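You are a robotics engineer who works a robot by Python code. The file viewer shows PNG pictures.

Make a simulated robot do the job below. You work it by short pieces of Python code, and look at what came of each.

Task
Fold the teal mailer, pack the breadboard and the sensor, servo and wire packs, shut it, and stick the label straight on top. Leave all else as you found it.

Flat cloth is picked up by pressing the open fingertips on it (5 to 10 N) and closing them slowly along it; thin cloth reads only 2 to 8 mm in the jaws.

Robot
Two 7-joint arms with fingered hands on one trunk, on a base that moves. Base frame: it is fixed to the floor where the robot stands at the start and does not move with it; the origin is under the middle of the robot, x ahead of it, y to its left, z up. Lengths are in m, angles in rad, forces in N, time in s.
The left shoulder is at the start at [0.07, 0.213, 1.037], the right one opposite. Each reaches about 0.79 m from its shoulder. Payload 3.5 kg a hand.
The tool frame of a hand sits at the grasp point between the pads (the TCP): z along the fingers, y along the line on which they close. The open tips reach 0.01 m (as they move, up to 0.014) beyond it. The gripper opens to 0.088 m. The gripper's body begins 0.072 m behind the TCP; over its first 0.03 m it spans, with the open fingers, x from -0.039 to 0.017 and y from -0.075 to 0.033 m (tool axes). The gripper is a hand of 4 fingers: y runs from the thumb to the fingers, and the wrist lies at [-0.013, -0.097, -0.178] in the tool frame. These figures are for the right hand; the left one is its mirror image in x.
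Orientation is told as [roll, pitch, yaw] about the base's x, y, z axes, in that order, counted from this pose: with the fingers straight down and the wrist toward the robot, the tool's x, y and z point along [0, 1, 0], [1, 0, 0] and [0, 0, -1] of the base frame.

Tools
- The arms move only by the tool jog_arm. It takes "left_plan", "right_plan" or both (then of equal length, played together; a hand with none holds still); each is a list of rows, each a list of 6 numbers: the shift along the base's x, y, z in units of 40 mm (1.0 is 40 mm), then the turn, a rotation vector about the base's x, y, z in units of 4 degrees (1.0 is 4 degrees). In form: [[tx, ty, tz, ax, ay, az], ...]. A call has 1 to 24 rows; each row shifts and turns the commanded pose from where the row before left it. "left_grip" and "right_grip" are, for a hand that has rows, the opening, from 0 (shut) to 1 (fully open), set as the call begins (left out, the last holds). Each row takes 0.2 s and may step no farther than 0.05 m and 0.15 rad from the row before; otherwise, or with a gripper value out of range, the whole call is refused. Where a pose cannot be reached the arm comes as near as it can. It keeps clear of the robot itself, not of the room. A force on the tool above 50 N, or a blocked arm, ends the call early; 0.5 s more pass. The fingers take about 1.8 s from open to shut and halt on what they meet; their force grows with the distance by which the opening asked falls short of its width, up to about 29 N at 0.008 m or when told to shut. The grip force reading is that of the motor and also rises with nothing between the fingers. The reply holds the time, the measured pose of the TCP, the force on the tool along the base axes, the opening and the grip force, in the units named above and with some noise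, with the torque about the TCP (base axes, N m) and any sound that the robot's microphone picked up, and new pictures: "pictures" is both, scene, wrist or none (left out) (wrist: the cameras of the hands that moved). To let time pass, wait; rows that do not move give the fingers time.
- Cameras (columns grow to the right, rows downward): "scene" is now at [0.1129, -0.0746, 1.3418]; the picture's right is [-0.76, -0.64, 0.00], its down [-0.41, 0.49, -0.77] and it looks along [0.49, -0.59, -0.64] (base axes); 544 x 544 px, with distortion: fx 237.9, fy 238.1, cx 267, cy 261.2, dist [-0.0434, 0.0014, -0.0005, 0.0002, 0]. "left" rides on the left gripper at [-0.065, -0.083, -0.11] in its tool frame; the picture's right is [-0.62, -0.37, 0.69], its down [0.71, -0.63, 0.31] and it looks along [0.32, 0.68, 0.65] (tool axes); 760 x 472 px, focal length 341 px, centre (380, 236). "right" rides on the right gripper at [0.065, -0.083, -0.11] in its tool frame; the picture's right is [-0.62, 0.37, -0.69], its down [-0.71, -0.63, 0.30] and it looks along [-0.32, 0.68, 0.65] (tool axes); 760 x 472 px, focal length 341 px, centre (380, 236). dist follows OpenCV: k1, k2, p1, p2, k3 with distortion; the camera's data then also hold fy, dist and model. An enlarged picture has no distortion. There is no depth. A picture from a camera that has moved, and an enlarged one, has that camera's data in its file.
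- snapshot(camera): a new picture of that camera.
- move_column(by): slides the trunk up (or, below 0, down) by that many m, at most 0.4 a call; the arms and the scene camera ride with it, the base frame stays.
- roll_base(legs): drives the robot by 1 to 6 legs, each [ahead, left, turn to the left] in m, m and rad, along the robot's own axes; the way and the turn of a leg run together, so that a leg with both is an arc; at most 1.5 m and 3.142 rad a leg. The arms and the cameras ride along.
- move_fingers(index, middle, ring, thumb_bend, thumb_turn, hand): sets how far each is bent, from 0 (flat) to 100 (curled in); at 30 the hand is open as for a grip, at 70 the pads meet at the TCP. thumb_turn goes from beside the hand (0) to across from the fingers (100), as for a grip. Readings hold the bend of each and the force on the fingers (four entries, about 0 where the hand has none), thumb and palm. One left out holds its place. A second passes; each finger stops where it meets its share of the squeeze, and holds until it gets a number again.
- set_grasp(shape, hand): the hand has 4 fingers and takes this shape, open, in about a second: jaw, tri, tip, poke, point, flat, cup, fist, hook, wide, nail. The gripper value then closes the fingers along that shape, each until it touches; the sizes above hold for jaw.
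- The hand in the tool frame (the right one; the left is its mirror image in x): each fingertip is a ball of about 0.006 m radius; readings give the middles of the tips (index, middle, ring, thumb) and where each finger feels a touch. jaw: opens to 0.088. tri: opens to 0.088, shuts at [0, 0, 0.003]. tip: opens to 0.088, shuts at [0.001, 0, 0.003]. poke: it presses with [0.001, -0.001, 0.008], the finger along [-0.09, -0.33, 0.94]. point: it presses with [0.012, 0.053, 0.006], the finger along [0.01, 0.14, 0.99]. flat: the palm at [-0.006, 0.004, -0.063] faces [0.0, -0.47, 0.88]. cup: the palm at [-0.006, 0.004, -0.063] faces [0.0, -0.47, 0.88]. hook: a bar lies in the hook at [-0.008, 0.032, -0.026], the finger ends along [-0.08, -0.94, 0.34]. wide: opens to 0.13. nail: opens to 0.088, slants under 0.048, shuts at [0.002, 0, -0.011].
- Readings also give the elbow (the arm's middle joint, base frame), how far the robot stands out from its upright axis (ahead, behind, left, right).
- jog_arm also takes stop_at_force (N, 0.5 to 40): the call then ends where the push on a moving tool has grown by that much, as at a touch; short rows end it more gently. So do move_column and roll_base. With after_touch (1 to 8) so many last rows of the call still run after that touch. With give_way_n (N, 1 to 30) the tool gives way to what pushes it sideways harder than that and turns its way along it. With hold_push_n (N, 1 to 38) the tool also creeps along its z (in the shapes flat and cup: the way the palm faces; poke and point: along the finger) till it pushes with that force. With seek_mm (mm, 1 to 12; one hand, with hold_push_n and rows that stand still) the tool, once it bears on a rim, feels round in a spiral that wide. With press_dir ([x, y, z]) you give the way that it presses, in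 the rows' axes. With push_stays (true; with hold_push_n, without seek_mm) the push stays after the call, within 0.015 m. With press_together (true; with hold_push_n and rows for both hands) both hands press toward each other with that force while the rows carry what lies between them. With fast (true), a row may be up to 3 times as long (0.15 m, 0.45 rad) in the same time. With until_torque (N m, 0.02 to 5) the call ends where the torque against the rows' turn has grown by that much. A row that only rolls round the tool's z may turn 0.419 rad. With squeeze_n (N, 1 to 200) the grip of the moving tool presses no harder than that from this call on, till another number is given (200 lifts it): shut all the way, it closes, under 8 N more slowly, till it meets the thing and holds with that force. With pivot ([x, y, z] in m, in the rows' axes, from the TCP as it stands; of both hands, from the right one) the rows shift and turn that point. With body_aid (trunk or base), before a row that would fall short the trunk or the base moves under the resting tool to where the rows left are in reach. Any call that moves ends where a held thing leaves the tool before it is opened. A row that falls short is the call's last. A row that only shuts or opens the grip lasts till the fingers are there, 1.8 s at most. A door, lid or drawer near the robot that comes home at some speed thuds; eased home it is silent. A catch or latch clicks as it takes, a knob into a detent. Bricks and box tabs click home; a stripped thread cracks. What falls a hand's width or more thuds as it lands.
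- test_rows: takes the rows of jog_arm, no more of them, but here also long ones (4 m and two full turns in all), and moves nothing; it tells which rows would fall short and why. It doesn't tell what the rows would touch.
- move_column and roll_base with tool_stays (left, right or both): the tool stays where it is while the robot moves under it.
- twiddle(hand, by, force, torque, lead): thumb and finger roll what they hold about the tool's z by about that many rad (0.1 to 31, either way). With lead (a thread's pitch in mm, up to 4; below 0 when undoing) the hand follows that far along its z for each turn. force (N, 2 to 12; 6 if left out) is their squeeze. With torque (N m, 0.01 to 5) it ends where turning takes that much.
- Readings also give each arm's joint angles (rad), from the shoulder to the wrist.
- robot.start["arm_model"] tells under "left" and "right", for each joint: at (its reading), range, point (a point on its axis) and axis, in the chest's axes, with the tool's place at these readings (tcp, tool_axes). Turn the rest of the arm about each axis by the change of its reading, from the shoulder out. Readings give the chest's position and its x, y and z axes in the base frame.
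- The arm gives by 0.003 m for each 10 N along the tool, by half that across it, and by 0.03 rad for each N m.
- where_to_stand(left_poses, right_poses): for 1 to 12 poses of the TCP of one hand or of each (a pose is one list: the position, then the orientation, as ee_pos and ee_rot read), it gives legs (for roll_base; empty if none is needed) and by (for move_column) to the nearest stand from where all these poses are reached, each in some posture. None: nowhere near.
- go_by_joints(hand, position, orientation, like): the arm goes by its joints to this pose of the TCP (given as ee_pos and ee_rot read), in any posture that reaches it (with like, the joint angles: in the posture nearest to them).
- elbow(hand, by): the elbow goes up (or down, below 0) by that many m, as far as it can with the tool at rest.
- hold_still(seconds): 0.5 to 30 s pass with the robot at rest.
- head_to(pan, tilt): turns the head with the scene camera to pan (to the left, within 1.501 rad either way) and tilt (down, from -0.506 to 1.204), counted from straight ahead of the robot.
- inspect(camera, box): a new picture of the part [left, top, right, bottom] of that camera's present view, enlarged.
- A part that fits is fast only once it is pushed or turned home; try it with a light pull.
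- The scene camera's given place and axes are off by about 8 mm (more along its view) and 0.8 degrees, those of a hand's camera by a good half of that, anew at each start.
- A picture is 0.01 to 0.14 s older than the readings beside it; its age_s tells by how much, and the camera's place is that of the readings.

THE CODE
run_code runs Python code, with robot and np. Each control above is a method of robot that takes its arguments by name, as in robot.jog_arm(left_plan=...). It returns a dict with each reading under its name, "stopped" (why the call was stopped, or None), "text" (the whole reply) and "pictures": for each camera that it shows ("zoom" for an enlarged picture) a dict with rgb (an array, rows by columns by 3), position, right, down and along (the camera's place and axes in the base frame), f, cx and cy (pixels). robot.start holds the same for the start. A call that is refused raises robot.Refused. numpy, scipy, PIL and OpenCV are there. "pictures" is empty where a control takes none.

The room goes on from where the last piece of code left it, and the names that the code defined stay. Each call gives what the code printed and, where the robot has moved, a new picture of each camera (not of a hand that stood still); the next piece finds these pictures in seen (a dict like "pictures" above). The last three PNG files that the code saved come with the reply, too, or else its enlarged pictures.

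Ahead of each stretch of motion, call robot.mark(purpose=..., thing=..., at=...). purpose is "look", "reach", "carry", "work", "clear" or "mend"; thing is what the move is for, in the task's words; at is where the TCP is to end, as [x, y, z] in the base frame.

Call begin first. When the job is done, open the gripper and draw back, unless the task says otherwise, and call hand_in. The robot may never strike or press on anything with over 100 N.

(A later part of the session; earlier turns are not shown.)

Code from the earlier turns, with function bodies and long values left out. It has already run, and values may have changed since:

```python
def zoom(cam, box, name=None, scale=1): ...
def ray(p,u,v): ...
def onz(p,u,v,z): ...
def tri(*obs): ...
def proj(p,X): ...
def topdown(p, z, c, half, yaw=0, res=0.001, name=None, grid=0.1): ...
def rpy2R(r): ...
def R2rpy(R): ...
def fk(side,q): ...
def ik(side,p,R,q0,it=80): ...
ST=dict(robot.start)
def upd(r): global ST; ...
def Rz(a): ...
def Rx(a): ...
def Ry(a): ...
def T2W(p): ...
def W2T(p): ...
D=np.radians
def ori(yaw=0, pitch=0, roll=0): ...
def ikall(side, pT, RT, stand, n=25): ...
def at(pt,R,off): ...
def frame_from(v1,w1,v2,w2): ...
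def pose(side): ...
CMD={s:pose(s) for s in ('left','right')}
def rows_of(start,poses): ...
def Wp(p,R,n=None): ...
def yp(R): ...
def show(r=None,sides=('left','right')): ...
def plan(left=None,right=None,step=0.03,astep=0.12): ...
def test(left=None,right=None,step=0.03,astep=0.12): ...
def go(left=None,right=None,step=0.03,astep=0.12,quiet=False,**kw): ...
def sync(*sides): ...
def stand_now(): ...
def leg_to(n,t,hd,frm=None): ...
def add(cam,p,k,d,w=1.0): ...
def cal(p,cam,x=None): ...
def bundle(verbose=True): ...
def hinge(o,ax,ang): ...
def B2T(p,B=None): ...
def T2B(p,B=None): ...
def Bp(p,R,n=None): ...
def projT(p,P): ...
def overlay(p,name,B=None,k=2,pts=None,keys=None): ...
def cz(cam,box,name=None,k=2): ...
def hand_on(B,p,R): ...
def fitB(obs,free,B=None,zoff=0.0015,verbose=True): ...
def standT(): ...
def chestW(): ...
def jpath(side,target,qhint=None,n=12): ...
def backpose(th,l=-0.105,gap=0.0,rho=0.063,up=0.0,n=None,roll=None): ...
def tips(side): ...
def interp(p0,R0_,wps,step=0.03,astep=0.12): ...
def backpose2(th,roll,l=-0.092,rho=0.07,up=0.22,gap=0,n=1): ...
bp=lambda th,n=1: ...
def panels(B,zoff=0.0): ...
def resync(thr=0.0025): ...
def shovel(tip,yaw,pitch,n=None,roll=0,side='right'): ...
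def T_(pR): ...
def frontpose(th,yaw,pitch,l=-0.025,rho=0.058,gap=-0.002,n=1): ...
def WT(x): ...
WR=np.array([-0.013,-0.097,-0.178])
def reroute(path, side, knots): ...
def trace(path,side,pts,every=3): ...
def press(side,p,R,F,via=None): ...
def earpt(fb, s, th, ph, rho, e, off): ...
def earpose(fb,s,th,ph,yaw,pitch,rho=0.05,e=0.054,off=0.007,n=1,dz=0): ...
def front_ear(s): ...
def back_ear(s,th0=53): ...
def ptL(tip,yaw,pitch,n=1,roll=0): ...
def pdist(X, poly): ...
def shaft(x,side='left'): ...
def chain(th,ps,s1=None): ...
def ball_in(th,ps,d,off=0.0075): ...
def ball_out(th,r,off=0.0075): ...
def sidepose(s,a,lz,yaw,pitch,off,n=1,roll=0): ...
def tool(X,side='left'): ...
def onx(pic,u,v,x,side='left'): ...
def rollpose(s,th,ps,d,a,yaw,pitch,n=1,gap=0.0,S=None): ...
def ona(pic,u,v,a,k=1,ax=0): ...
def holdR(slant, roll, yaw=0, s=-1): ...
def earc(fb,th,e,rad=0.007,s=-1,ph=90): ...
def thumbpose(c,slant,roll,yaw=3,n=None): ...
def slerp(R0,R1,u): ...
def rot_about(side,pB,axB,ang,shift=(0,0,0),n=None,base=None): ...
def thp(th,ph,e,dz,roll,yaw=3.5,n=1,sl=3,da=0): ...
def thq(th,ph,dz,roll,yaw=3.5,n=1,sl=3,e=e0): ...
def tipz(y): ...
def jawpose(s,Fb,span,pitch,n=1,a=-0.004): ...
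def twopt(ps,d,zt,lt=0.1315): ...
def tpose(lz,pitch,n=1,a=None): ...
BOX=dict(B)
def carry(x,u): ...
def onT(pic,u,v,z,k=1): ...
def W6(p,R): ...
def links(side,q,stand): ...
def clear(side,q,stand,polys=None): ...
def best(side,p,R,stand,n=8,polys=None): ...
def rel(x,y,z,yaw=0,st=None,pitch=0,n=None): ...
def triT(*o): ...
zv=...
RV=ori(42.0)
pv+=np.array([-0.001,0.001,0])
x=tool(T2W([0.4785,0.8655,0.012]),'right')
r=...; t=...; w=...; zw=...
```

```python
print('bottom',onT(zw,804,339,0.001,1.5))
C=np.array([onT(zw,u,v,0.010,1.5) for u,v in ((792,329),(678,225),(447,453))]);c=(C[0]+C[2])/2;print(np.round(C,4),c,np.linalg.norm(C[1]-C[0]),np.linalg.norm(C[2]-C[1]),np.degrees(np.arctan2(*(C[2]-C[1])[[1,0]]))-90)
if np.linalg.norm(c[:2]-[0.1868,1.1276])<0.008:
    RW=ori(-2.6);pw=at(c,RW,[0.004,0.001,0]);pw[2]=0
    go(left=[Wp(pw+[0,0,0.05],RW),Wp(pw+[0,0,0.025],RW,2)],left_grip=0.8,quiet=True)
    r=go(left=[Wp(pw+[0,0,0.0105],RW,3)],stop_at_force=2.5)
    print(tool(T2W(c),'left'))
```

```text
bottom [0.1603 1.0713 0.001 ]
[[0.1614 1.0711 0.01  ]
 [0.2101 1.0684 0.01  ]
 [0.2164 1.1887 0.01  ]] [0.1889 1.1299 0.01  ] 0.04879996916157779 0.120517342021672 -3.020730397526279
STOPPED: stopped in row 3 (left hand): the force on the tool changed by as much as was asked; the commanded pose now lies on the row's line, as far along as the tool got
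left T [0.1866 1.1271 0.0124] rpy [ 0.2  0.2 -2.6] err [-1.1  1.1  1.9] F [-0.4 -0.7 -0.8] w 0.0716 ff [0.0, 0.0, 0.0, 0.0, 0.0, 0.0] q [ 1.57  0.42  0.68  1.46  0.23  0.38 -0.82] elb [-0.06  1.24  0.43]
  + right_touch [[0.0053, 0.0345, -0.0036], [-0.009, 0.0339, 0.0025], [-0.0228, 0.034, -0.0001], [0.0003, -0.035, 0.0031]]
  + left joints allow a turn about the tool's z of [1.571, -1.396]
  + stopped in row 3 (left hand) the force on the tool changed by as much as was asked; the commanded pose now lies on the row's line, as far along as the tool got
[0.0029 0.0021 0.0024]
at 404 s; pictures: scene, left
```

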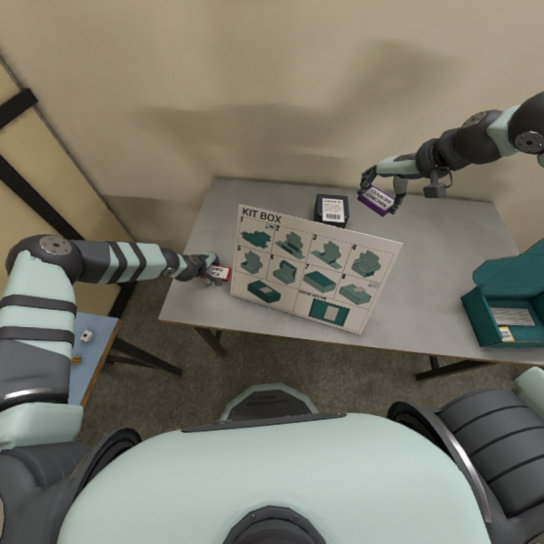

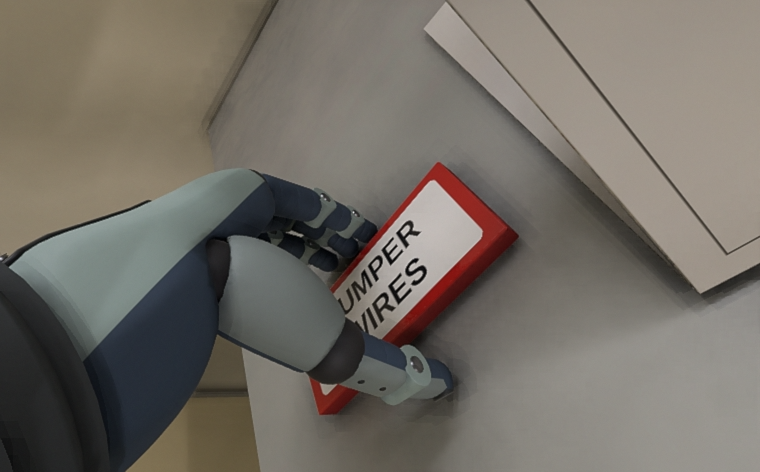

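```python
p0=W2T(pose('left')[0])
r=go(left=[Wp(p0+[0.0005,0,-0.0008],RW,3)],left_grip=0.0,squeeze_n=12);print(ST['left_fingertips'],ST['left_finger_force'])
if ST['left_finger forces'][4]<7: r=go(left=[CMD['left']+(3,)])
if ST['left_finger forces'][4]>7:
    robot.mark(purpose='carry',thing='wire pack',at=list(map(float,T2W(B2T([0.016,0,0.025])))))
    r=go(left=[Wp(p0+[0,0,0.03],RW,2),Wp(p0+[-0.02,0.02,0.14],RW),rel(0.46,0.22,0.34,-8)],step=0.04)
```

```text
left T [0.1876 1.1268 0.0105] rpy [-0.2 -0.1 -2.6] err [ 0.5 -0.3 -1.1] F [ 0.4 -0.3 -0.2] w 0.048 ff [0.7, 0.4, 0.6, 0.0, 1.6, 0.1] q [ 1.56  0.42  0.68  1.45  0.22  0.38 -0.82] elb [-0.06  1.24  0.42]
  + left_touch [[-0.0048, 0.0229, 0.003], [0.0089, 0.0234, 0.0045], [0.0225, 0.0225, 0.0008], [-0.0001, -0.0267, 0.0031]]
  + right_touch [[0.0059, 0.0352, -0.0035], [-0.0093, 0.0347, 0.0029], [-0.0228, 0.0335, 0.0], [-0.0004, -0.0348, 0.0029]]
  + left joints allow a turn about the tool's z of [1.571, -1.396]
[[-0.0047, 0.0276, 0.0028], [0.0091, 0.0278, 0.0034], [0.0231, 0.0275, -0.0003], [-0.0004, -0.0317, 0.0024]] 0.0
left T [0.188  1.1272 0.01  ] rpy [-0.2 -0.1 -2.6] err [ 0.9  0.1 -1.6] F [0.7 0.2 1.2] w 0.0432 ff [7.1, 4.0, 1.4, 0.0, 12.3, 0.0] q [ 1.56  0.42  0.68  1.45  0.22  0.38 -0.82] elb [-0.06  1.24  0.42]
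  + left_mean force [-0.05, 0.03, 0.88]
  + left_touch [[-0.0057, 0.0224, 0.0023], [0.0087, 0.0225, 0.0035], [0.023, 0.0221, -0.0003], [0.0003, -0.0274, 0.0032]]
  + right_mean force [-0.01, 0.15, -0.06]
  + right_touch [[0.0048, 0.0351, -0.0026], [-0.0091, 0.0338, 0.0029], [-0.0223, 0.0343, -0.0003], [0.0003, -0.0347, 0.0039]]
  + left joints allow a turn about the tool's z of [1.571, -1.396]
left T [0.0714 1.1751 0.3398] rpy [-0.4 -0.3  4.1] err [ 1.8  0.2 -0.2] F [-0.7  0.7 -0.9] w 0.043 ff [6.9, 3.3, 1.6, 0.0, 11.5, 0.1] q [ 2.66  0.87  0.74  2.23  0.93  0.03 -0.46] elb [-0.25  1.32  0.62]
  + left_touch [[-0.006, 0.0238, 0.0043], [0.0099, 0.0217, 0.0029], [0.0226, 0.0213, 0.0002], [-0.0006, -0.0269, 0.0016]]
  + right_touch [[0.0052, 0.0355, -0.0032], [-0.0085, 0.0343, 0.0033], [-0.0228, 0.0327, 0.0005], [-0.0008, -0.0356, 0.0029]]
  + left joints allow a turn about the tool's z of [3.491, -2.443]
at 409 s; pictures: scene, left
```

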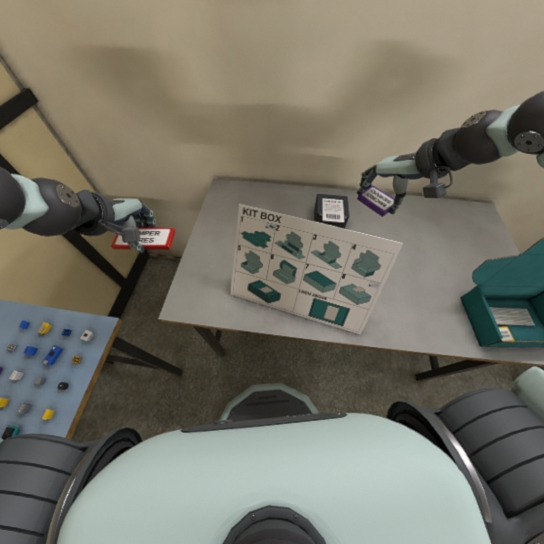

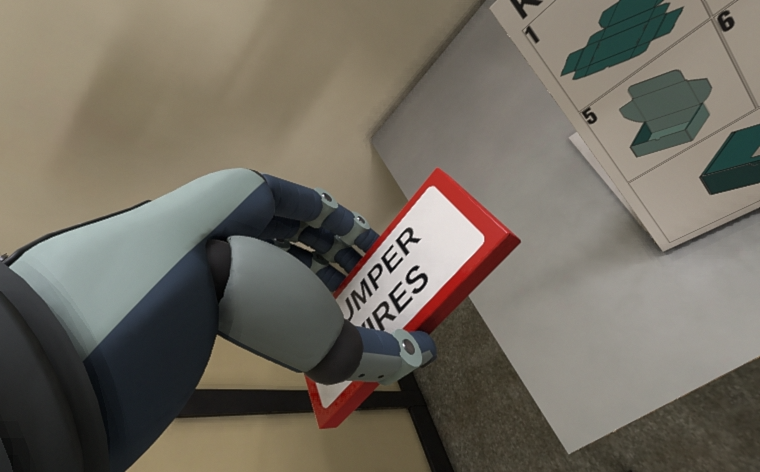

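```python
Pn=panels(BOX)
for k in ('lid','flL','tuck','f','iL','oL'): print(k,np.round([T2B(x) for x in Pn[k]],4).tolist())
HB=np.array([0.0845,0,0.079]);LW=0.1128
def uw(th): return np.array([-np.cos(D(th)),0,np.sin(D(th))]),np.array([-np.sin(D(th)),0,-np.cos(D(th))])
def flap_pose(side,th,ph,s=0.115,d=0.048,lag=0,H=None):
    sg=1 if side=='left' else -1;u,w=uw(th);l=np.array([0,sg,0.])
    f=np.cos(D(ph))*l+np.sin(D(ph))*w;p2=D(ph+lag);m=-np.sin(p2)*l+np.cos(p2)*w
    R=np.stack([np.cross(m,-u),m,-u],1)
    return (HB if H is None else H)+s*u+LW*l+d*f,R
def standB(dist,z,l=0):
    p=B2T([-dist,l,0]);return (p[0],p[1],BOX['yaw'],z)
RBX=lambda:Rz(D(BOX['yaw']))
for dist in (0.46,0.53,0.6):
  for z in (0.33,0.45):
    st=standB(dist,z);print(dist,z)
    for th,ph,s_ in ((94,0,0.17),(94,0,0.115),(92,50,0.115),(88,98,0.115),(35,98,0.115)):
        p,R=flap_pose('left',th,ph,s_);o=ikall('left',B2T(p),RBX()@R,st,8)
        print('   ',th,ph,[(round(float(m),2),np.round(q,2).tolist()) for m,q,e in o[:1]])
    o=ikall('left',B2T([0.016,0,0.025]),ori(6),st,8);print('    wires',[(round(float(m),2),np.round(q,2).tolist()) for m,q,e in o[:1]])
    o=ikall('left',B2T([0.095,0,0.062]),ori(-84),st,8);print('    stop',[(round(float(m),2),np.round(q,2).tolist()) for m,q,e in o[:1]])
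    o=ikall('right',B2T([-0.115,0,0.07]),ori(16,30),st,8);print('    tuck',[(round(float(m),2),np.round(q,2).tolist()) for m,q,e in o[:1]])
```

```text
lid [[0.0854, -0.1128, 0.0793], [0.0854, 0.1128, 0.0793], [0.097, 0.1128, 0.2343], [0.097, -0.1128, 0.2343]]
flL [[0.0856, 0.1128, 0.0823], [0.086, 0.1298, 0.0883], [0.087, 0.1478, 0.1012], [0.0884, 0.1648, 0.1192], [0.0905, 0.1808, 0.1471], [0.0946, 0.1808, 0.2024], [0.0965, 0.1128, 0.2279]]
tuck [[0.097, -0.1075, 0.2343], [0.097, 0.1075, 0.2343], [0.1009, 0.1075, 0.2862], [0.102, 0.102, 0.3002], [0.1024, 0.088, 0.3056], [0.1024, -0.088, 0.3056], [0.102, -0.102, 0.3002], [0.1009, -0.1075, 0.2862]]
f [[-0.0795, -0.1205, 0.0015], [-0.0795, 0.1205, 0.0015], [-0.0838, 0.1205, 0.0789], [-0.0838, -0.1205, 0.0789]]
iL [[-0.076, 0.1172, 0.0805], [0.076, 0.1172, 0.0805], [0.073, 0.1172, 0.0046], [-0.073, 0.1172, 0.0046]]
oL [[-0.0805, 0.1235, 0.0015], [0.0805, 0.1235, 0.0015], [0.0805, 0.1235, 0.0805], [-0.0805, 0.1235, 0.0805]]
0.46 0.33
    94 0 []
    94 0 []
    92 50 [(0.53, [2.15, 0.28, 0.49, 1.17, 0.02, -1.48, -2.1])]
    88 98 [(0.64, [2.32, 0.58, 0.71, 1.75, 0.3, -0.62, -1.54])]
    35 98 [(0.02, [2.03, -0.31, 0.22, 2.49, 1.44, 1.86, 0.17])]
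    wires [(0.28, [1.99, -0.12, 0.81, 1.83, 0.9, 0.39, 0.33])]
    stop [(0.56, [1.59, 0.22, 1.39, 1.02, 0.91, -0.52, -2.17])]
    tuck [(0.03, [1.7, -0.03, 0.63, 2.45, -0.5, 1.98, -1.06])]
0.46 0.45
    94 0 []
    94 0 []
    92 50 [(0.66, [1.92, 0.26, 0.51, 1.13, 0.18, -1.29, -2.35])]
    88 98 [(0.78, [2.07, 0.53, 0.6, 1.73, 0.14, -0.42, -1.64])]
    35 98 [(0.09, [0.83, 1.03, 1.31, 2.19, -0.49, 0.44, 2.91])]
    wires [(0.51, [0.48, 0.23, 2.05, 1.63, -0.17, 1.35, -2.2])]
    stop [(0.43, [1.55, 0.03, 0.56, 0.9, -0.11, -0.67, -1.54])]
    tuck []
0.53 0.33
    94 0 []
    94 0 []
    92 50 []
    88 98 [(0.78, [2.19, 0.42, 0.68, 1.38, 0.21, -0.81, -1.54])]
    35 98 [(0.27, [2.07, 0.63, 0.29, 2.24, -0.64, 0.56, -2.6])]
    wires [(0.42, [1.72, 0.07, 1.11, 1.5, 1.04, 0.46, -0.15])]
    stop [(0.32, [1.57, -0.08, 0.63, 0.4, -0.02, -1.12, -1.48])]
    tuck [(0.21, [1.74, 0.09, 0.59, 2.3, -0.76, 1.72, -1.35])]
0.53 0.45
    94 0 []
    94 0 []
    92 50 []
    88 98 [(0.79, [1.96, 0.39, 0.59, 1.36, 0.06, -0.63, -1.6])]
    35 98 [(0.16, [1.68, 0.13, -0.1, 1.89, -1.3, 0.73, -2.57])]
    wires [(0.58, [1.08, 0.18, 1.62, 1.25, 0.8, 0.93, -0.94])]
    stop []
    tuck [(0.37, [1.46, 0.05, 0.62, 1.99, 0.01, 1.63, -0.65])]
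0.6 0.33
    94 0 []
    94 0 []
    92 50 []
    88 98 [(0.64, [1.96, 0.24, 0.77, 0.82, 0.35, -1.07, -1.69])]
    35 98 [(0.55, [2.1, 0.4, 0.2, 1.96, -0.66, 0.46, -2.28])]
    wires [(0.45, [1.53, 0.05, 1.37, 1.07, 1.02, 0.49, -0.62])]
    stop []
    tuck [(0.42, [1.32, 0.42, 1.45, 2.09, 0.89, 1.46, -0.63])]
0.6 0.45
    94 0 []
    94 0 []
    92 50 []
    88 98 [(0.62, [1.76, 0.22, 0.61, 0.82, -0.02, -0.92, -1.53])]
    35 98 [(0.37, [1.72, 0.03, -0.16, 1.63, -1.09, 0.7, -2.14])]
    wires [(0.3, [0.78, -0.01, 2.26, 0.92, 0.18, 1.01, -2.11])]
    stop []
    tuck [(0.54, [1.43, 0.14, 0.6, 1.8, -0.5, 1.39, -1.17])]
at 409 s; pictures: none, as the robot has not moved
```

```python
def flap_pose(side,th,ph,s=0.10,d=0.05,beta=50,psi=None,tin=True,H=None,off=(0,0,0.003)):
    sg=1 if side=='left' else -1;u,w=uw(th);l=np.array([0,sg,0.]);psi=ph if psi is None else psi
    f=np.cos(D(ph))*l+np.sin(D(ph))*w
    f2=np.cos(D(psi))*l+np.sin(D(psi))*w;m=-np.sin(D(psi))*l+np.cos(D(psi))*w
    z=-(np.cos(D(beta))*u+np.sin(D(beta))*f2);y=-m if tin else m
    R=np.stack([np.cross(y,z),y,z],1)
    return (HB if H is None else H)+s*u+LW*l+d*f-R@np.array(off),R
def hyp(pB,RB_,st):
    # pose given in the box frame, as it would stand to the robot at stand st -> world pose for the robot as it is now
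    s0=standT();pT=B2T(pB);RT=RBX()@RB_;Q=Rz(D(s0[2]-st[2]))
    return Wp(Q@(pT-np.array([st[0],st[1],st[3]]))+np.array([s0[0],s0[1],s0[3]]),Q@RT)
def test_hyp(st,left=None,right=None):
    kw={}
    for s,P in (('left',left),('right',right)):
        if P: kw[s+'_plan']=rows_of(CMD[s],[hyp(p,R,st) for p,R in P])
    t=robot.test_rows(**kw)['text'];return '\n'.join(l for l in t.split('\n') if 'fingertips' not in l)
keysA=[(94,0,55,0,0.11),(94,0,55,0,0.05),(92,33,55,25,0.05),(90,66,55,48,0.05),(88,97,55,68,0.05),(70,97,48,68,0.05),(55,97,40,68,0.05),(38,97,30,68,0.05)]
def pathA(side,K=keysA,tin=True): return [flap_pose(side,th,ph,beta=b,psi=ps,d=d,tin=tin) for th,ph,b,ps,d in K]
for p,R in pathA('left'): print(np.round(p,3),'wrist',np.round(p+R@(WR*[-1,1,1]),3),'cam',np.round(p+R@np.array([-0.065,-0.083,-0.11]),3))
for dist in (0.52,0.6,0.68):
  for z in (0.28,0.36,0.45):
    print(dist,z,test_hyp(standB(dist,z),pathA('left'),pathA('right')))
```

```text
[0.092 0.225 0.18 ] wrist [0.001 0.379 0.278] cam [0.017 0.278 0.302]
[0.092 0.165 0.18 ] wrist [0.001 0.319 0.278] cam [0.017 0.218 0.302]
[0.06  0.157 0.182] wrist [-0.09   0.255  0.278] cam [-0.034  0.17   0.301]
[0.037 0.135 0.181] wrist [-0.142  0.165  0.272] cam [-0.058  0.108  0.297]
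[0.029 0.108 0.179] wrist [-0.152  0.075  0.264] cam [-0.055  0.05   0.292]
[0.001 0.108 0.157] wrist [-0.193  0.07   0.203] cam [-0.103  0.045  0.249]
[-0.016  0.107  0.133] wrist [-0.214  0.064  0.151] cam [-0.13   0.038  0.208]
[-0.028  0.107  0.102] wrist [-0.224  0.055  0.091] cam [-0.147  0.03   0.157]
0.52 0.28 left hand would fall short: row 7, 8 (row 7: joint 2, 5 at its end (1 is at the shoulder); short by 0.032 m and 0.157 rad; another posture of the arm reaches the last pose; with body_aid the robot looks for a place from which the rows are in reach)
right hand would fall short: row 7, 8 (row 7: joint 2, 5 at its end (1 is at the shoulder); short by 0.03 m and 0.14 rad; another posture of the arm reaches the last pose; with body_aid the robot looks for a place from which the rows are in reach)
0.52 0.36 left hand would fall short: row 5, 6, 7, 8 (row 5: the arm would meet the other arm; short by 0.007 m and 0.087 rad; another posture of the arm reaches the last pose; with body_aid the robot looks for a place from which the rows are in reach)
right hand would fall short: row 5, 6, 7, 8 (row 5: the arm would meet the other arm; short by 0.004 m and 0.052 rad; another posture of the arm reaches the last pose; with body_aid the robot looks for a place from which the rows are in reach)
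0.52 0.45 left hand would fall short: row 8 (row 8: joint 6 at its end (1 is at the shoulder); short by 0.024 m and 0.122 rad; another posture of the arm reaches the last pose; with body_aid the robot looks for a place from which the rows are in reach)
right hand would fall short: row 8 (row 8: joint 6 at its end (1 is at the shoulder); short by 0.024 m and 0.122 rad; another posture of the arm reaches the last pose; with body_aid the robot looks for a place from which the rows are in reach)
0.6 0.28 left hand would fall short: row 6, 7, 8 (row 6: the arm would meet the other arm; short by 0.026 m and 0.157 rad; another posture of the arm reaches the last pose; with body_aid the robot looks for a place from which the rows are in reach)
right hand would fall short: row 6, 7, 8 (row 6: the arm would meet the other arm; short by 0.01 m and 0.052 rad; another posture of the arm reaches the last pose; with body_aid the robot looks for a place from which the rows are in reach)
0.6 0.36 left hand would fall short: row 7 (row 7: the arm would meet the other arm; short by 0.021 m and 0.105 rad; another posture of the arm reaches the last pose; with body_aid the robot looks for a place from which the rows are in reach)
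0.6 0.45 every row is in reach
0.68 0.28 left hand would fall short: row 1, 2 (row 1: the arm is stretched; short by 0.043 m and 0.122 rad; another posture of the arm reaches the last pose; with body_aid the robot looks for a place from which the rows are in reach)
right hand would fall short: row 1, 2 (row 1: the arm is stretched; short by 0.054 m and 0.209 rad; another posture of the arm reaches the last pose; with body_aid the robot looks for a place from which the rows are in reach)
0.68 0.36 left hand would fall short: row 1, 2 (row 1: the arm is stretched; short by 0.045 m and 0.14 rad; another posture of the arm reaches the last pose; with body_aid the robot looks for a place from which the rows are in reach)
right hand would fall short: row 1, 2 (row 1: the arm is stretched; short by 0.058 m and 0.227 rad; another posture of the arm reaches the last pose; with body_aid the robot looks for a place from which the rows are in reach)
0.68 0.45 left hand would fall short: row 1, 2, 3 (row 1: the arm is stretched; short by 0.062 m and 0.175 rad; another posture of the arm reaches the last pose; with body_aid the robot looks for a place from which the rows are in reach)
right hand would fall short: row 1, 2, 3 (row 1: the arm is stretched; short by 0.077 m and 0.262 rad; another posture of the arm reaches the last pose; with body_aid the robot looks for a place from which the rows are in reach)
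at 409 s; pictures: scene
```

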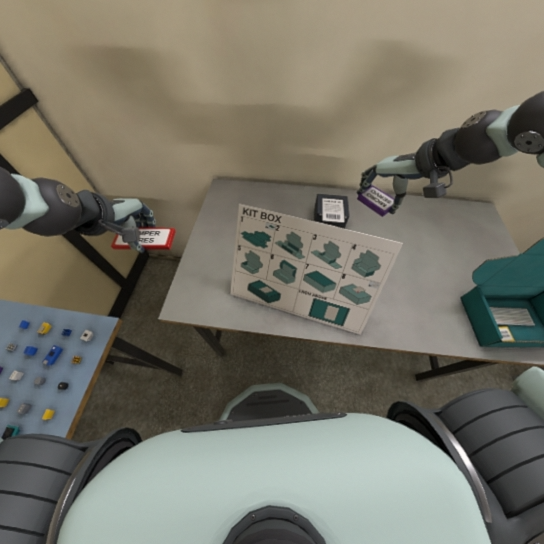

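```python
HAND=np.array([[0.005,0.03,-0.035,0.01],[-0.023,0.03,-0.035,0.01],[-0.023,0.008,0,0.006],[-0.008,0.005,-0.075,0.03],[0,-0.025,-0.02,0.009],[0,-0.035,-0.05,0.018],[-0.01,-0.035,-0.095,0.035],[-0.012,-0.065,-0.13,0.04],[-0.013,-0.097,-0.178,0.045],[0.065,-0.083,-0.11,0.025]])
def lidpolys(th,tk=0):
    u,w=uw(th);l=np.array([0,1.,0]);c=HB+0.1555*u;e=np.cos(D(tk))*u+np.sin(D(tk))*w
    return [np.array([HB-LW*l,HB+LW*l,c+LW*l,c-LW*l]),np.array([c-0.1075*l,c+0.1075*l,c+0.1075*l+0.0715*e,c-0.1075*l+0.0715*e])]
WALLS=[np.array([T2B(x) for x in Pn[k]]) for k in ('f','b','iL','iR','oL','oR')]
def hclear(side,p,R,th,tk=0):
    m=np.array([-1,1,1]) if side=='left' else 1;X=p+(HAND[:,:3]*m)@R.T
    a=np.min([pdist(X,g)-HAND[:,3] for g in lidpolys(th,tk)],0);b=np.min([pdist(X,g)-HAND[:,3] for g in WALLS],0)
    return (round(a.min(),3),int(a.argmin())),(round(b.min(),3),int(b.argmin())),round((X[:,2]-HAND[:,3]).min(),3),round((X[:,1]*(1 if side=='left' else -1)-HAND[:,3]).min(),3)
keysA=[(94,0,60,0,0.11),(94,0,60,0,0.047),(92,33,60,22,0.047),(90,66,60,43,0.047),(88,97,60,60,0.047),(73,97,54,60,0.047),(58,97,47,60,0.047),(44,97,40,60,0.047)]
def pathA(side,K=None): return [flap_pose(side,th,ph,s=0.105,beta=b,psi=ps,d=d) for th,ph,b,ps,d in (K or keysA)]
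for k,(p,R) in zip(keysA,pathA('left')): print(k,np.round(p,3),'wrist',np.round(p+R@(WR*[-1,1,1]),3),hclear('left',p,R,k[0]))
for dist in (0.52,0.56,0.6):
  for z in (0.3,0.38,0.45):
    print(dist,z,test_hyp(standB(dist,z),pathA('left'),pathA('right'))[:200])
```

```text
(94, 0, 60, 0, 0.11) [0.092 0.225 0.185] wrist [0.001 0.386 0.27 ] ((np.float64(0.118), 2), (np.float64(0.136), 2), np.float64(0.159), np.float64(0.231))
(94, 0, 60, 0, 0.047) [0.092 0.162 0.185] wrist [0.001 0.323 0.27 ] ((np.float64(0.056), 2), (np.float64(0.094), 2), np.float64(0.159), np.float64(0.168))
(92, 33, 60, 22, 0.047) [0.062 0.155 0.186] wrist [-0.086  0.267  0.269] ((np.float64(0.054), 2), (np.float64(0.091), 2), np.float64(0.16), np.float64(0.152))
(90, 66, 60, 43, 0.047) [0.04  0.134 0.186] wrist [-0.141  0.185  0.263] ((np.float64(0.052), 2), (np.float64(0.082), 2), np.float64(0.16), np.float64(0.098))
(88, 97, 60, 60, 0.047) [0.032 0.108 0.184] wrist [-0.158  0.105  0.255] ((np.float64(0.049), 2), (np.float64(0.077), 2), np.float64(0.158), np.float64(0.043))
(73, 97, 54, 60, 0.047) [0.007 0.108 0.167] wrist [-0.193  0.1    0.204] ((np.float64(0.051), 2), (np.float64(0.06), 2), np.float64(0.141), np.float64(0.037))
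(58, 97, 47, 60, 0.047) [-0.013  0.108  0.144] wrist [-0.216  0.094  0.149] ((np.float64(0.052), 0), (np.float64(0.038), 2), np.float64(0.104), np.float64(0.029))
(44, 97, 40, 60, 0.047) [-0.026  0.108  0.119] wrist [-0.227  0.086  0.095] ((np.float64(0.048), 0), (np.float64(0.014), 2), np.float64(0.05), np.float64(0.022))
0.52 0.3 left hand would fall short: row 6, 7, 8 (row 6: the arm would meet the other arm; short by 0.019 m and 0.105 rad; another posture of the arm reaches the last pose; with body_aid the robot looks for a 
0.52 0.38 left hand would fall short: row 8 (row 8: joint 6 at its end (1 is at the shoulder); short by 0.025 m and 0.122 rad; another posture of the arm reaches the last pose; with body_aid the robot looks for
0.52 0.45 left hand would fall short: row 8 (row 8: joint 6 at its end (1 is at the shoulder); short by 0.014 m and 0.087 rad; another posture of the arm reaches the last pose; with body_aid the robot looks for
0.56 0.3 left hand would fall short: row 6, 7, 8 (row 6: the arm would meet the other arm; short by 0.007 m and 0.052 rad; another posture of the arm reaches the last pose; with body_aid the robot looks for a 
0.56 0.38 every row is in reach
0.56 0.45 every row is in reach
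0.6 0.3 every row is in reach
0.6 0.38 every row is in reach
0.6 0.45 every row is in reach
at 409 s; pictures: scene
```

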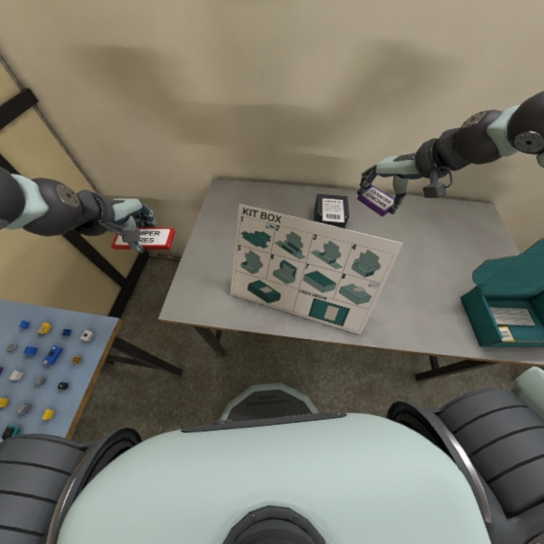

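```python
def close_pose(side,th,ph=97,s=0.105,d=0.047,rot=0,beta=60,psi=60,th0=88,H=None):
    R=flap_pose(side,th0,ph,s,d,beta,psi)[1];R=Ry(-D(rot))@R
    p=flap_pose(side,th,ph,s,d,H=H,off=(0,0,0))[0]
    return p-R@np.array([0,0,0.003]),R
for rot in (0,15,25):
    p,R=close_pose('left',44,rot=rot);print(rot,np.round(p,3),'wrist',np.round(p+R@(WR*[-1,1,1]),3),hclear('left',p,R,44))
st=standB(0.58,0.447)
print(test_hyp(st,right=[([-0.047,-0.045,0.12],ori(90)),([-0.047,-0.045,0.015],ori(90))],left=[([0,0.25,0.34],ori(0)),([0,0.25,0.34],ori(0))]))
print(test_hyp(st,right=[([-0.05,-0.25,0.25],ori(40))]*3,left=[([0,0.05,0.2],ori(0)),([0.016,0,0.1],ori(0)),([0.016,0,0.024],ori(0))]))
print(test_hyp(st,**{s:pathA(s)[:5]+[close_pose(s,th,rot=ro) for th,ro in ((73,5),(58,10),(44,15))] for s in ('left','right')}))
for dist,z in ((0.5,0.447),(0.47,0.447),(0.52,0.36)):
  for yw,pt in ((0,15),(25,15)):
    print(dist,z,yw,test_hyp(standB(dist,z),left=[([0.1,0.0,0.2],ori(-90)),([0.1,0,0.062],ori(-90)),([0.1,0,0.062],ori(-90))],right=[([-0.13,-0.02,0.25],ori(yw,pt)),([-0.15,-0.02,0.15],ori(yw,pt)),([-0.12,-0.02,0.08],ori(yw,pt))])[:230])
```

```text
0 [-0.026  0.108  0.12 ] wrist [-0.216  0.105  0.191] ((np.float64(0.022), 9), (np.float64(0.013), 2), np.float64(0.094), np.float64(0.043))
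15 [-0.026  0.108  0.119] wrist [-0.228  0.105  0.139] ((np.float64(0.047), 0), (np.float64(0.012), 2), np.float64(0.092), np.float64(0.043))
25 [-0.026  0.108  0.119] wrist [-0.229  0.105  0.103] ((np.float64(0.051), 0), (np.float64(0.012), 2), np.float64(0.058), np.float64(0.043))
every row is in reach
every row is in reach
every row is in reach
0.5 0.447 0 right hand would fall short: row 1, 2, 3 (row 1: joint 4 at its end (1 is at the shoulder); short by 0.107 m and 0.244 rad; another posture of the arm reaches the last pose; with body_aid the robot looks for a place from which the
0.5 0.447 25 right hand would fall short: row 1, 2 (row 1: joint 4 at its end (1 is at the shoulder); short by 0.086 m and 0.105 rad; another posture of the arm reaches the last pose; with body_aid the robot looks for a place from which the ro
0.47 0.447 0 right hand would fall short: row 1, 2, 3 (row 1: joint 4 at its end (1 is at the shoulder); short by 0.15 m and 0.314 rad; another posture of the arm reaches the last pose; with body_aid the robot looks for a place from which the 
0.47 0.447 25 right hand would fall short: row 1, 2, 3 (row 1: joint 4 at its end (1 is at the shoulder); short by 0.132 m and 0.122 rad; another posture of the arm reaches the last pose; with body_aid the robot looks for a place from which the
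0.52 0.36 0 right hand would fall short: row 2, 3 (row 2: the arm would meet the robot's body; short by 0.011 m and 0.0 rad; another posture of the arm reaches the last pose; with body_aid the robot looks for a place from which the rows are i
0.52 0.36 25 right hand would fall short: row 2 (row 2: joint 4 at its end (1 is at the shoulder); short by 0.097 m and 0.0 rad; another posture of the arm reaches the last pose; with body_aid the robot looks for a place from which the rows ar
at 409 s; pictures: scene
```

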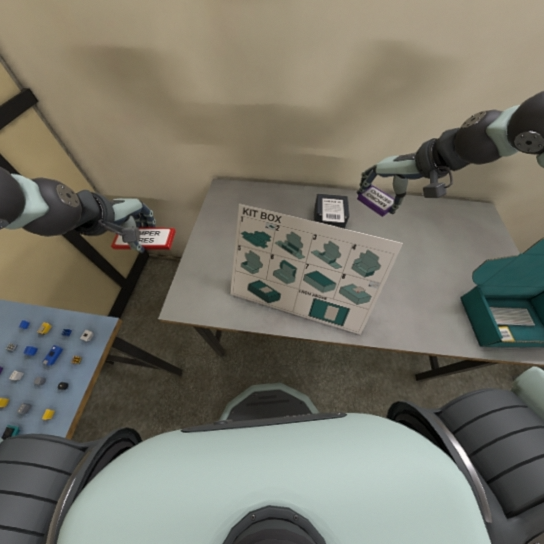

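```python
st=standB(0.58,0.447)
r=upd(robot.roll_base(legs=[leg_to(*st[:3])]));sync();show(r);print(standT())
zb2=cz('scene',[210,150,350,310],'z1.png',2);overlay(zb2,'z1.png',keys=('f','lid','flL','flR','tuck','base'))
```

```text
left T [-0.0109  0.3749  0.3386] rpy [-0.5 -0.2 -1.6] err [0. 0. 0.] F [ 0.6 -0.3 -0.1] w 0.043 ff [6.9, 3.3, 1.5, 0.1, 11.6, 0.0] q [ 2.66  0.87  0.74  2.23  0.93  0.03 -0.46] elb [-0.31  0.54  0.62]
right T [ 0.0849 -0.1095  0.3595] rpy [ 0.4  0.1 41.9] err [0. 0. 0.] F [-0.1  0.1 -0.9] w 0.0695 ff [3.2, 3.7, 1.6, 0.0, 8.6, 0.0] q [ 2.55  1.03  0.78  1.85  0.86 -0.35 -1.26] elb [-0.21 -0.33  0.58]
  + left_touch [[-0.006, 0.0226, 0.0028], [0.0094, 0.0227, 0.0028], [0.0232, 0.0222, 0.0001], [-0.0006, -0.0265, 0.0018]]
  + right_touch [[0.0051, 0.0342, -0.0021], [-0.0094, 0.0346, 0.0027], [-0.0233, 0.0345, 0.0004], [0.0, -0.0349, 0.0029]]
(np.float64(-0.4432177733785864), np.float64(0.1030472329233572), np.float64(6.579266491504146), np.float64(0.4474000000000001))
at 414 s; pictures: scene, right, left, z1.png
```

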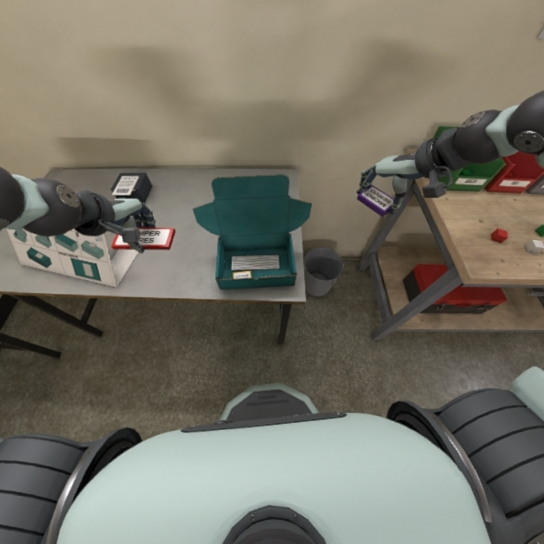

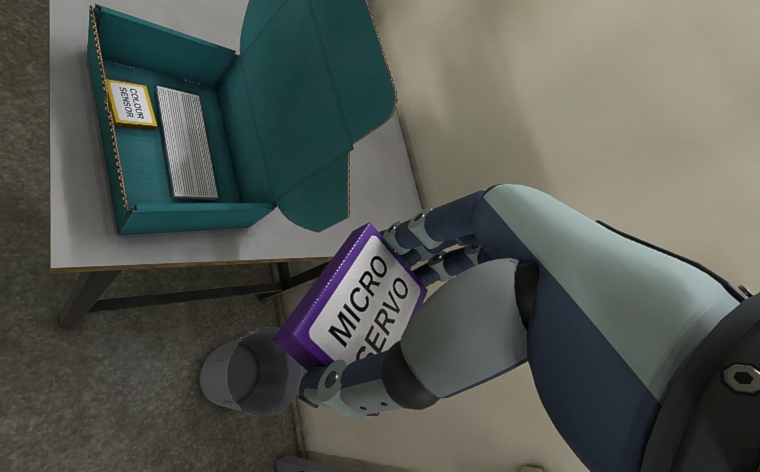

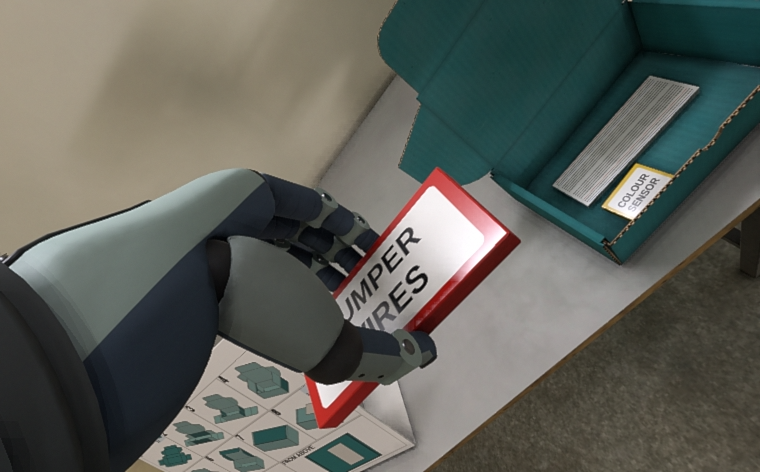

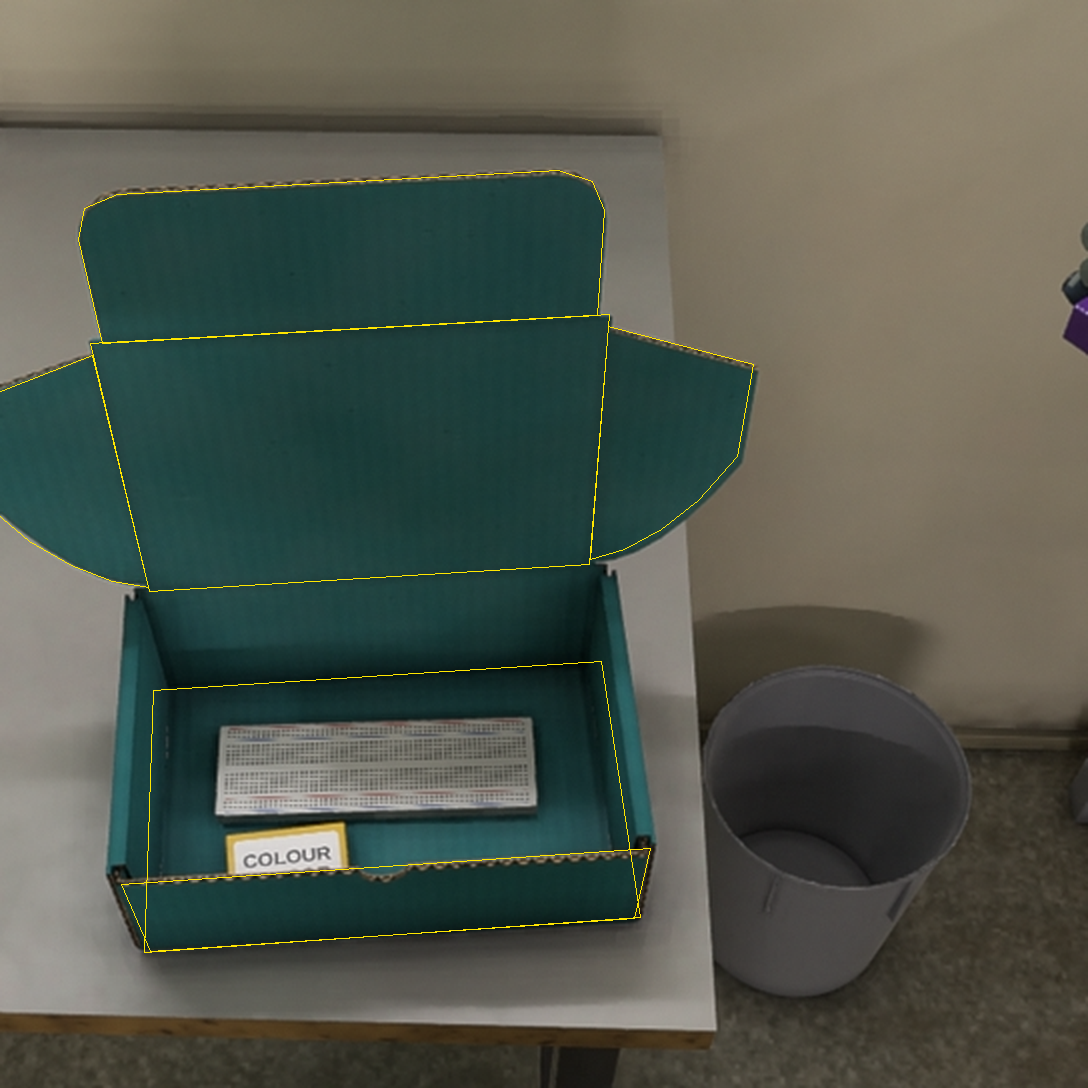

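```python
print('bb',[np.round(T2B(onT(zb2,u,v,0.0135,2)),4) for u,v in ((216,815),(537,805),(532,716),(220,727))])
print('sens',[np.round(T2B(onT(zb2,u,v,0.017,2)),4) for u,v in ((226,834),(346,822))])
zr=cz('right',[250,200,450,430],'z2.png',1.5);zl=cz('left',[280,150,540,440],'z3.png',1.5)
def intool(p,u,v,z,side,k=1):
    o,d=ray(p,u/k,v/k);P,R=pose(side);o=R.T@(o-P);d=R.T@d;return o+d*(z-o[2])/d[2]
```

```text
bb [array([-0.0107,  0.0868,  0.0135]), array([-0.0175, -0.0776,  0.0135]), array([ 0.0378, -0.0805,  0.0135]), array([0.0437, 0.0851, 0.0135])]
sens [array([-0.0244,  0.0812,  0.017 ]), array([-0.0221,  0.0204,  0.017 ])]
at 414 s; pictures: z2.png, z3.png
```

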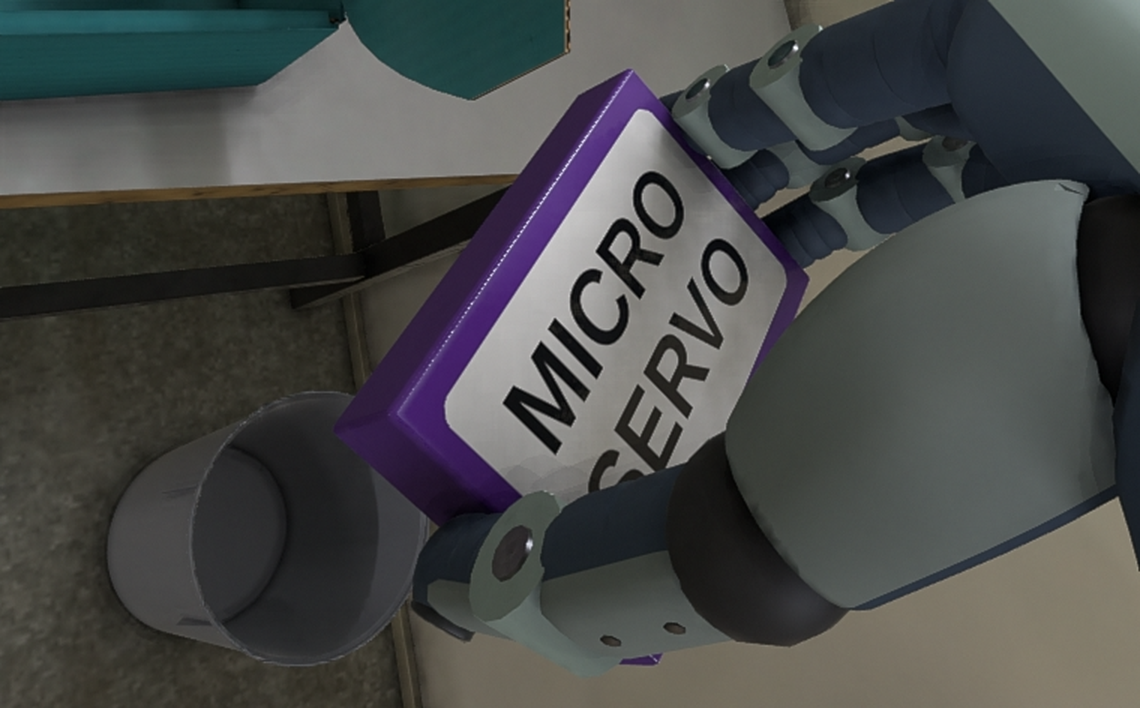

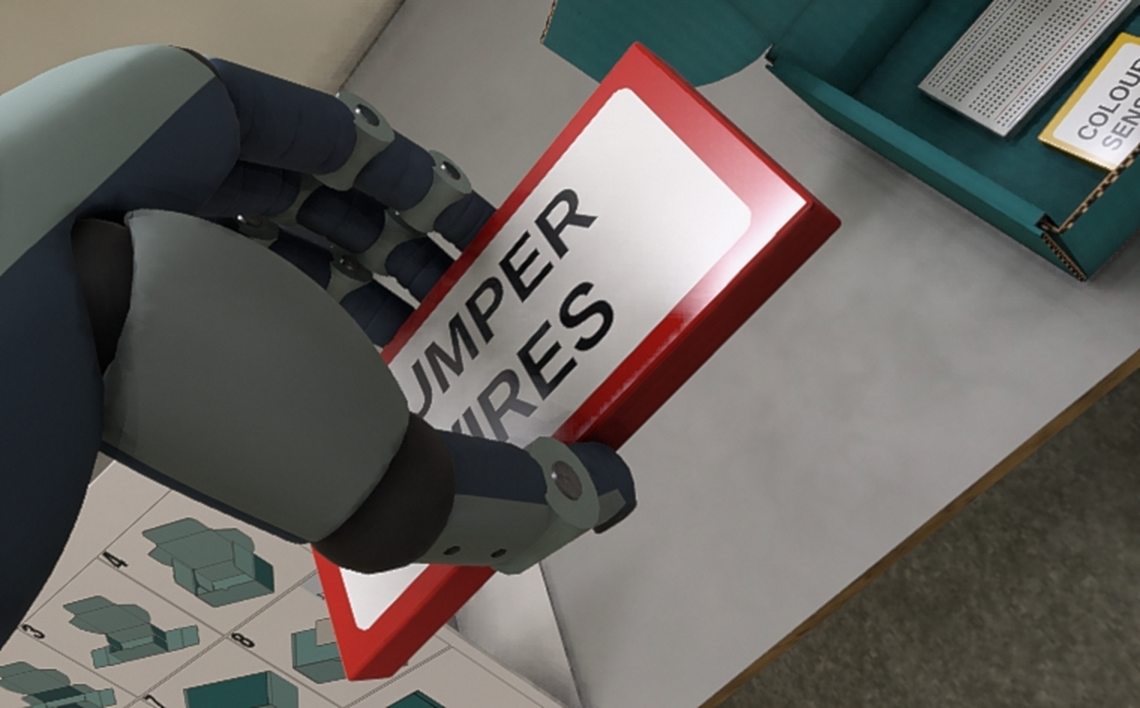

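```python
C=np.array([intool(zr,u,v,-0.003,'right',1.5) for u,v in ((398,413),(631,69),(809,277),(660,662))]);print('servo',np.round(C,4),C.mean(0))
C2=np.array([intool(zl,u,v,-0.0005,'left',1.5) for u,v in ((810,203),(637,41),(349,679))]);print('wires',np.round(C2,4),(C2[1]+C2[2])/2)
RRs=ori(89);aT=-0.0455+C.mean(0)[0];print(aT)
robot.mark(purpose='carry',thing='servo pack',at=list(map(float,T2W(B2T([aT,-0.043,0.015])))))
w=[Bp([-0.05,-0.12,0.23],ori(75)),Bp([-0.046,-0.043,0.12],RRs),Bp([aT,-0.043,0.07],RRs),Bp([aT,-0.043,0.036],RRs,2)]
t=test(right=w,step=0.04)
if 'every row' in t['text']:
    r=go(right=w,step=0.04);print(T2B(W2T(pose('right')[0])))
    zb2=cz('scene',[210,220,310,300],'z1.png',2)
```

```text
servo [[ 0.02   -0.035  -0.003 ]
 [ 0.0189  0.0318 -0.003 ]
 [-0.0307  0.0318 -0.003 ]
 [-0.0296 -0.0365 -0.003 ]] [-0.0053 -0.002  -0.003 ]
wires [[-0.0555 -0.0225 -0.0005]
 [-0.0546  0.0272 -0.0005]
 [ 0.0651 -0.0264 -0.0005]] [ 0.0053  0.0004 -0.0005]
-0.05082881909752626
TEST {'right': 14} every row is in reach
right fingertips at the last pose, as now bent (base frame): [[0.293, -0.835, 0.81], [0.305, -0.841, 0.812], [0.319, -0.844, 0.814], [0.277, -0.913, 0.811]]
right T [0.0771 0.1185 0.0346] rpy [ 0.2  0.1 95. ] err [-1.8 -0.5 -1.4] F [-0.  -0.9 -0.2] w 0.0693 ff [3.4, 3.1, 1.6, 0.0, 8.1, 0.0] q [ 1.54  0.26  0.75  1.18  0.13 -0.5  -1.83] elb [-0.06 -0.13  0.42]
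  + left_touch [[-0.0054, 0.0232, 0.0033], [0.0088, 0.0229, 0.0028], [0.0234, 0.022, -0.0004], [-0.0001, -0.0272, 0.0024]]
  + right_touch [[0.004, 0.0351, -0.0025], [-0.0089, 0.0342, 0.0033], [-0.0226, 0.0337, 0.0002], [0.0006, -0.0344, 0.0027]]
  + right joints allow a turn about the tool's z of [2.618, -0.873]
[-0.0527 -0.0433  0.0346]
at 417 s; pictures: scene, right, z1.png
```

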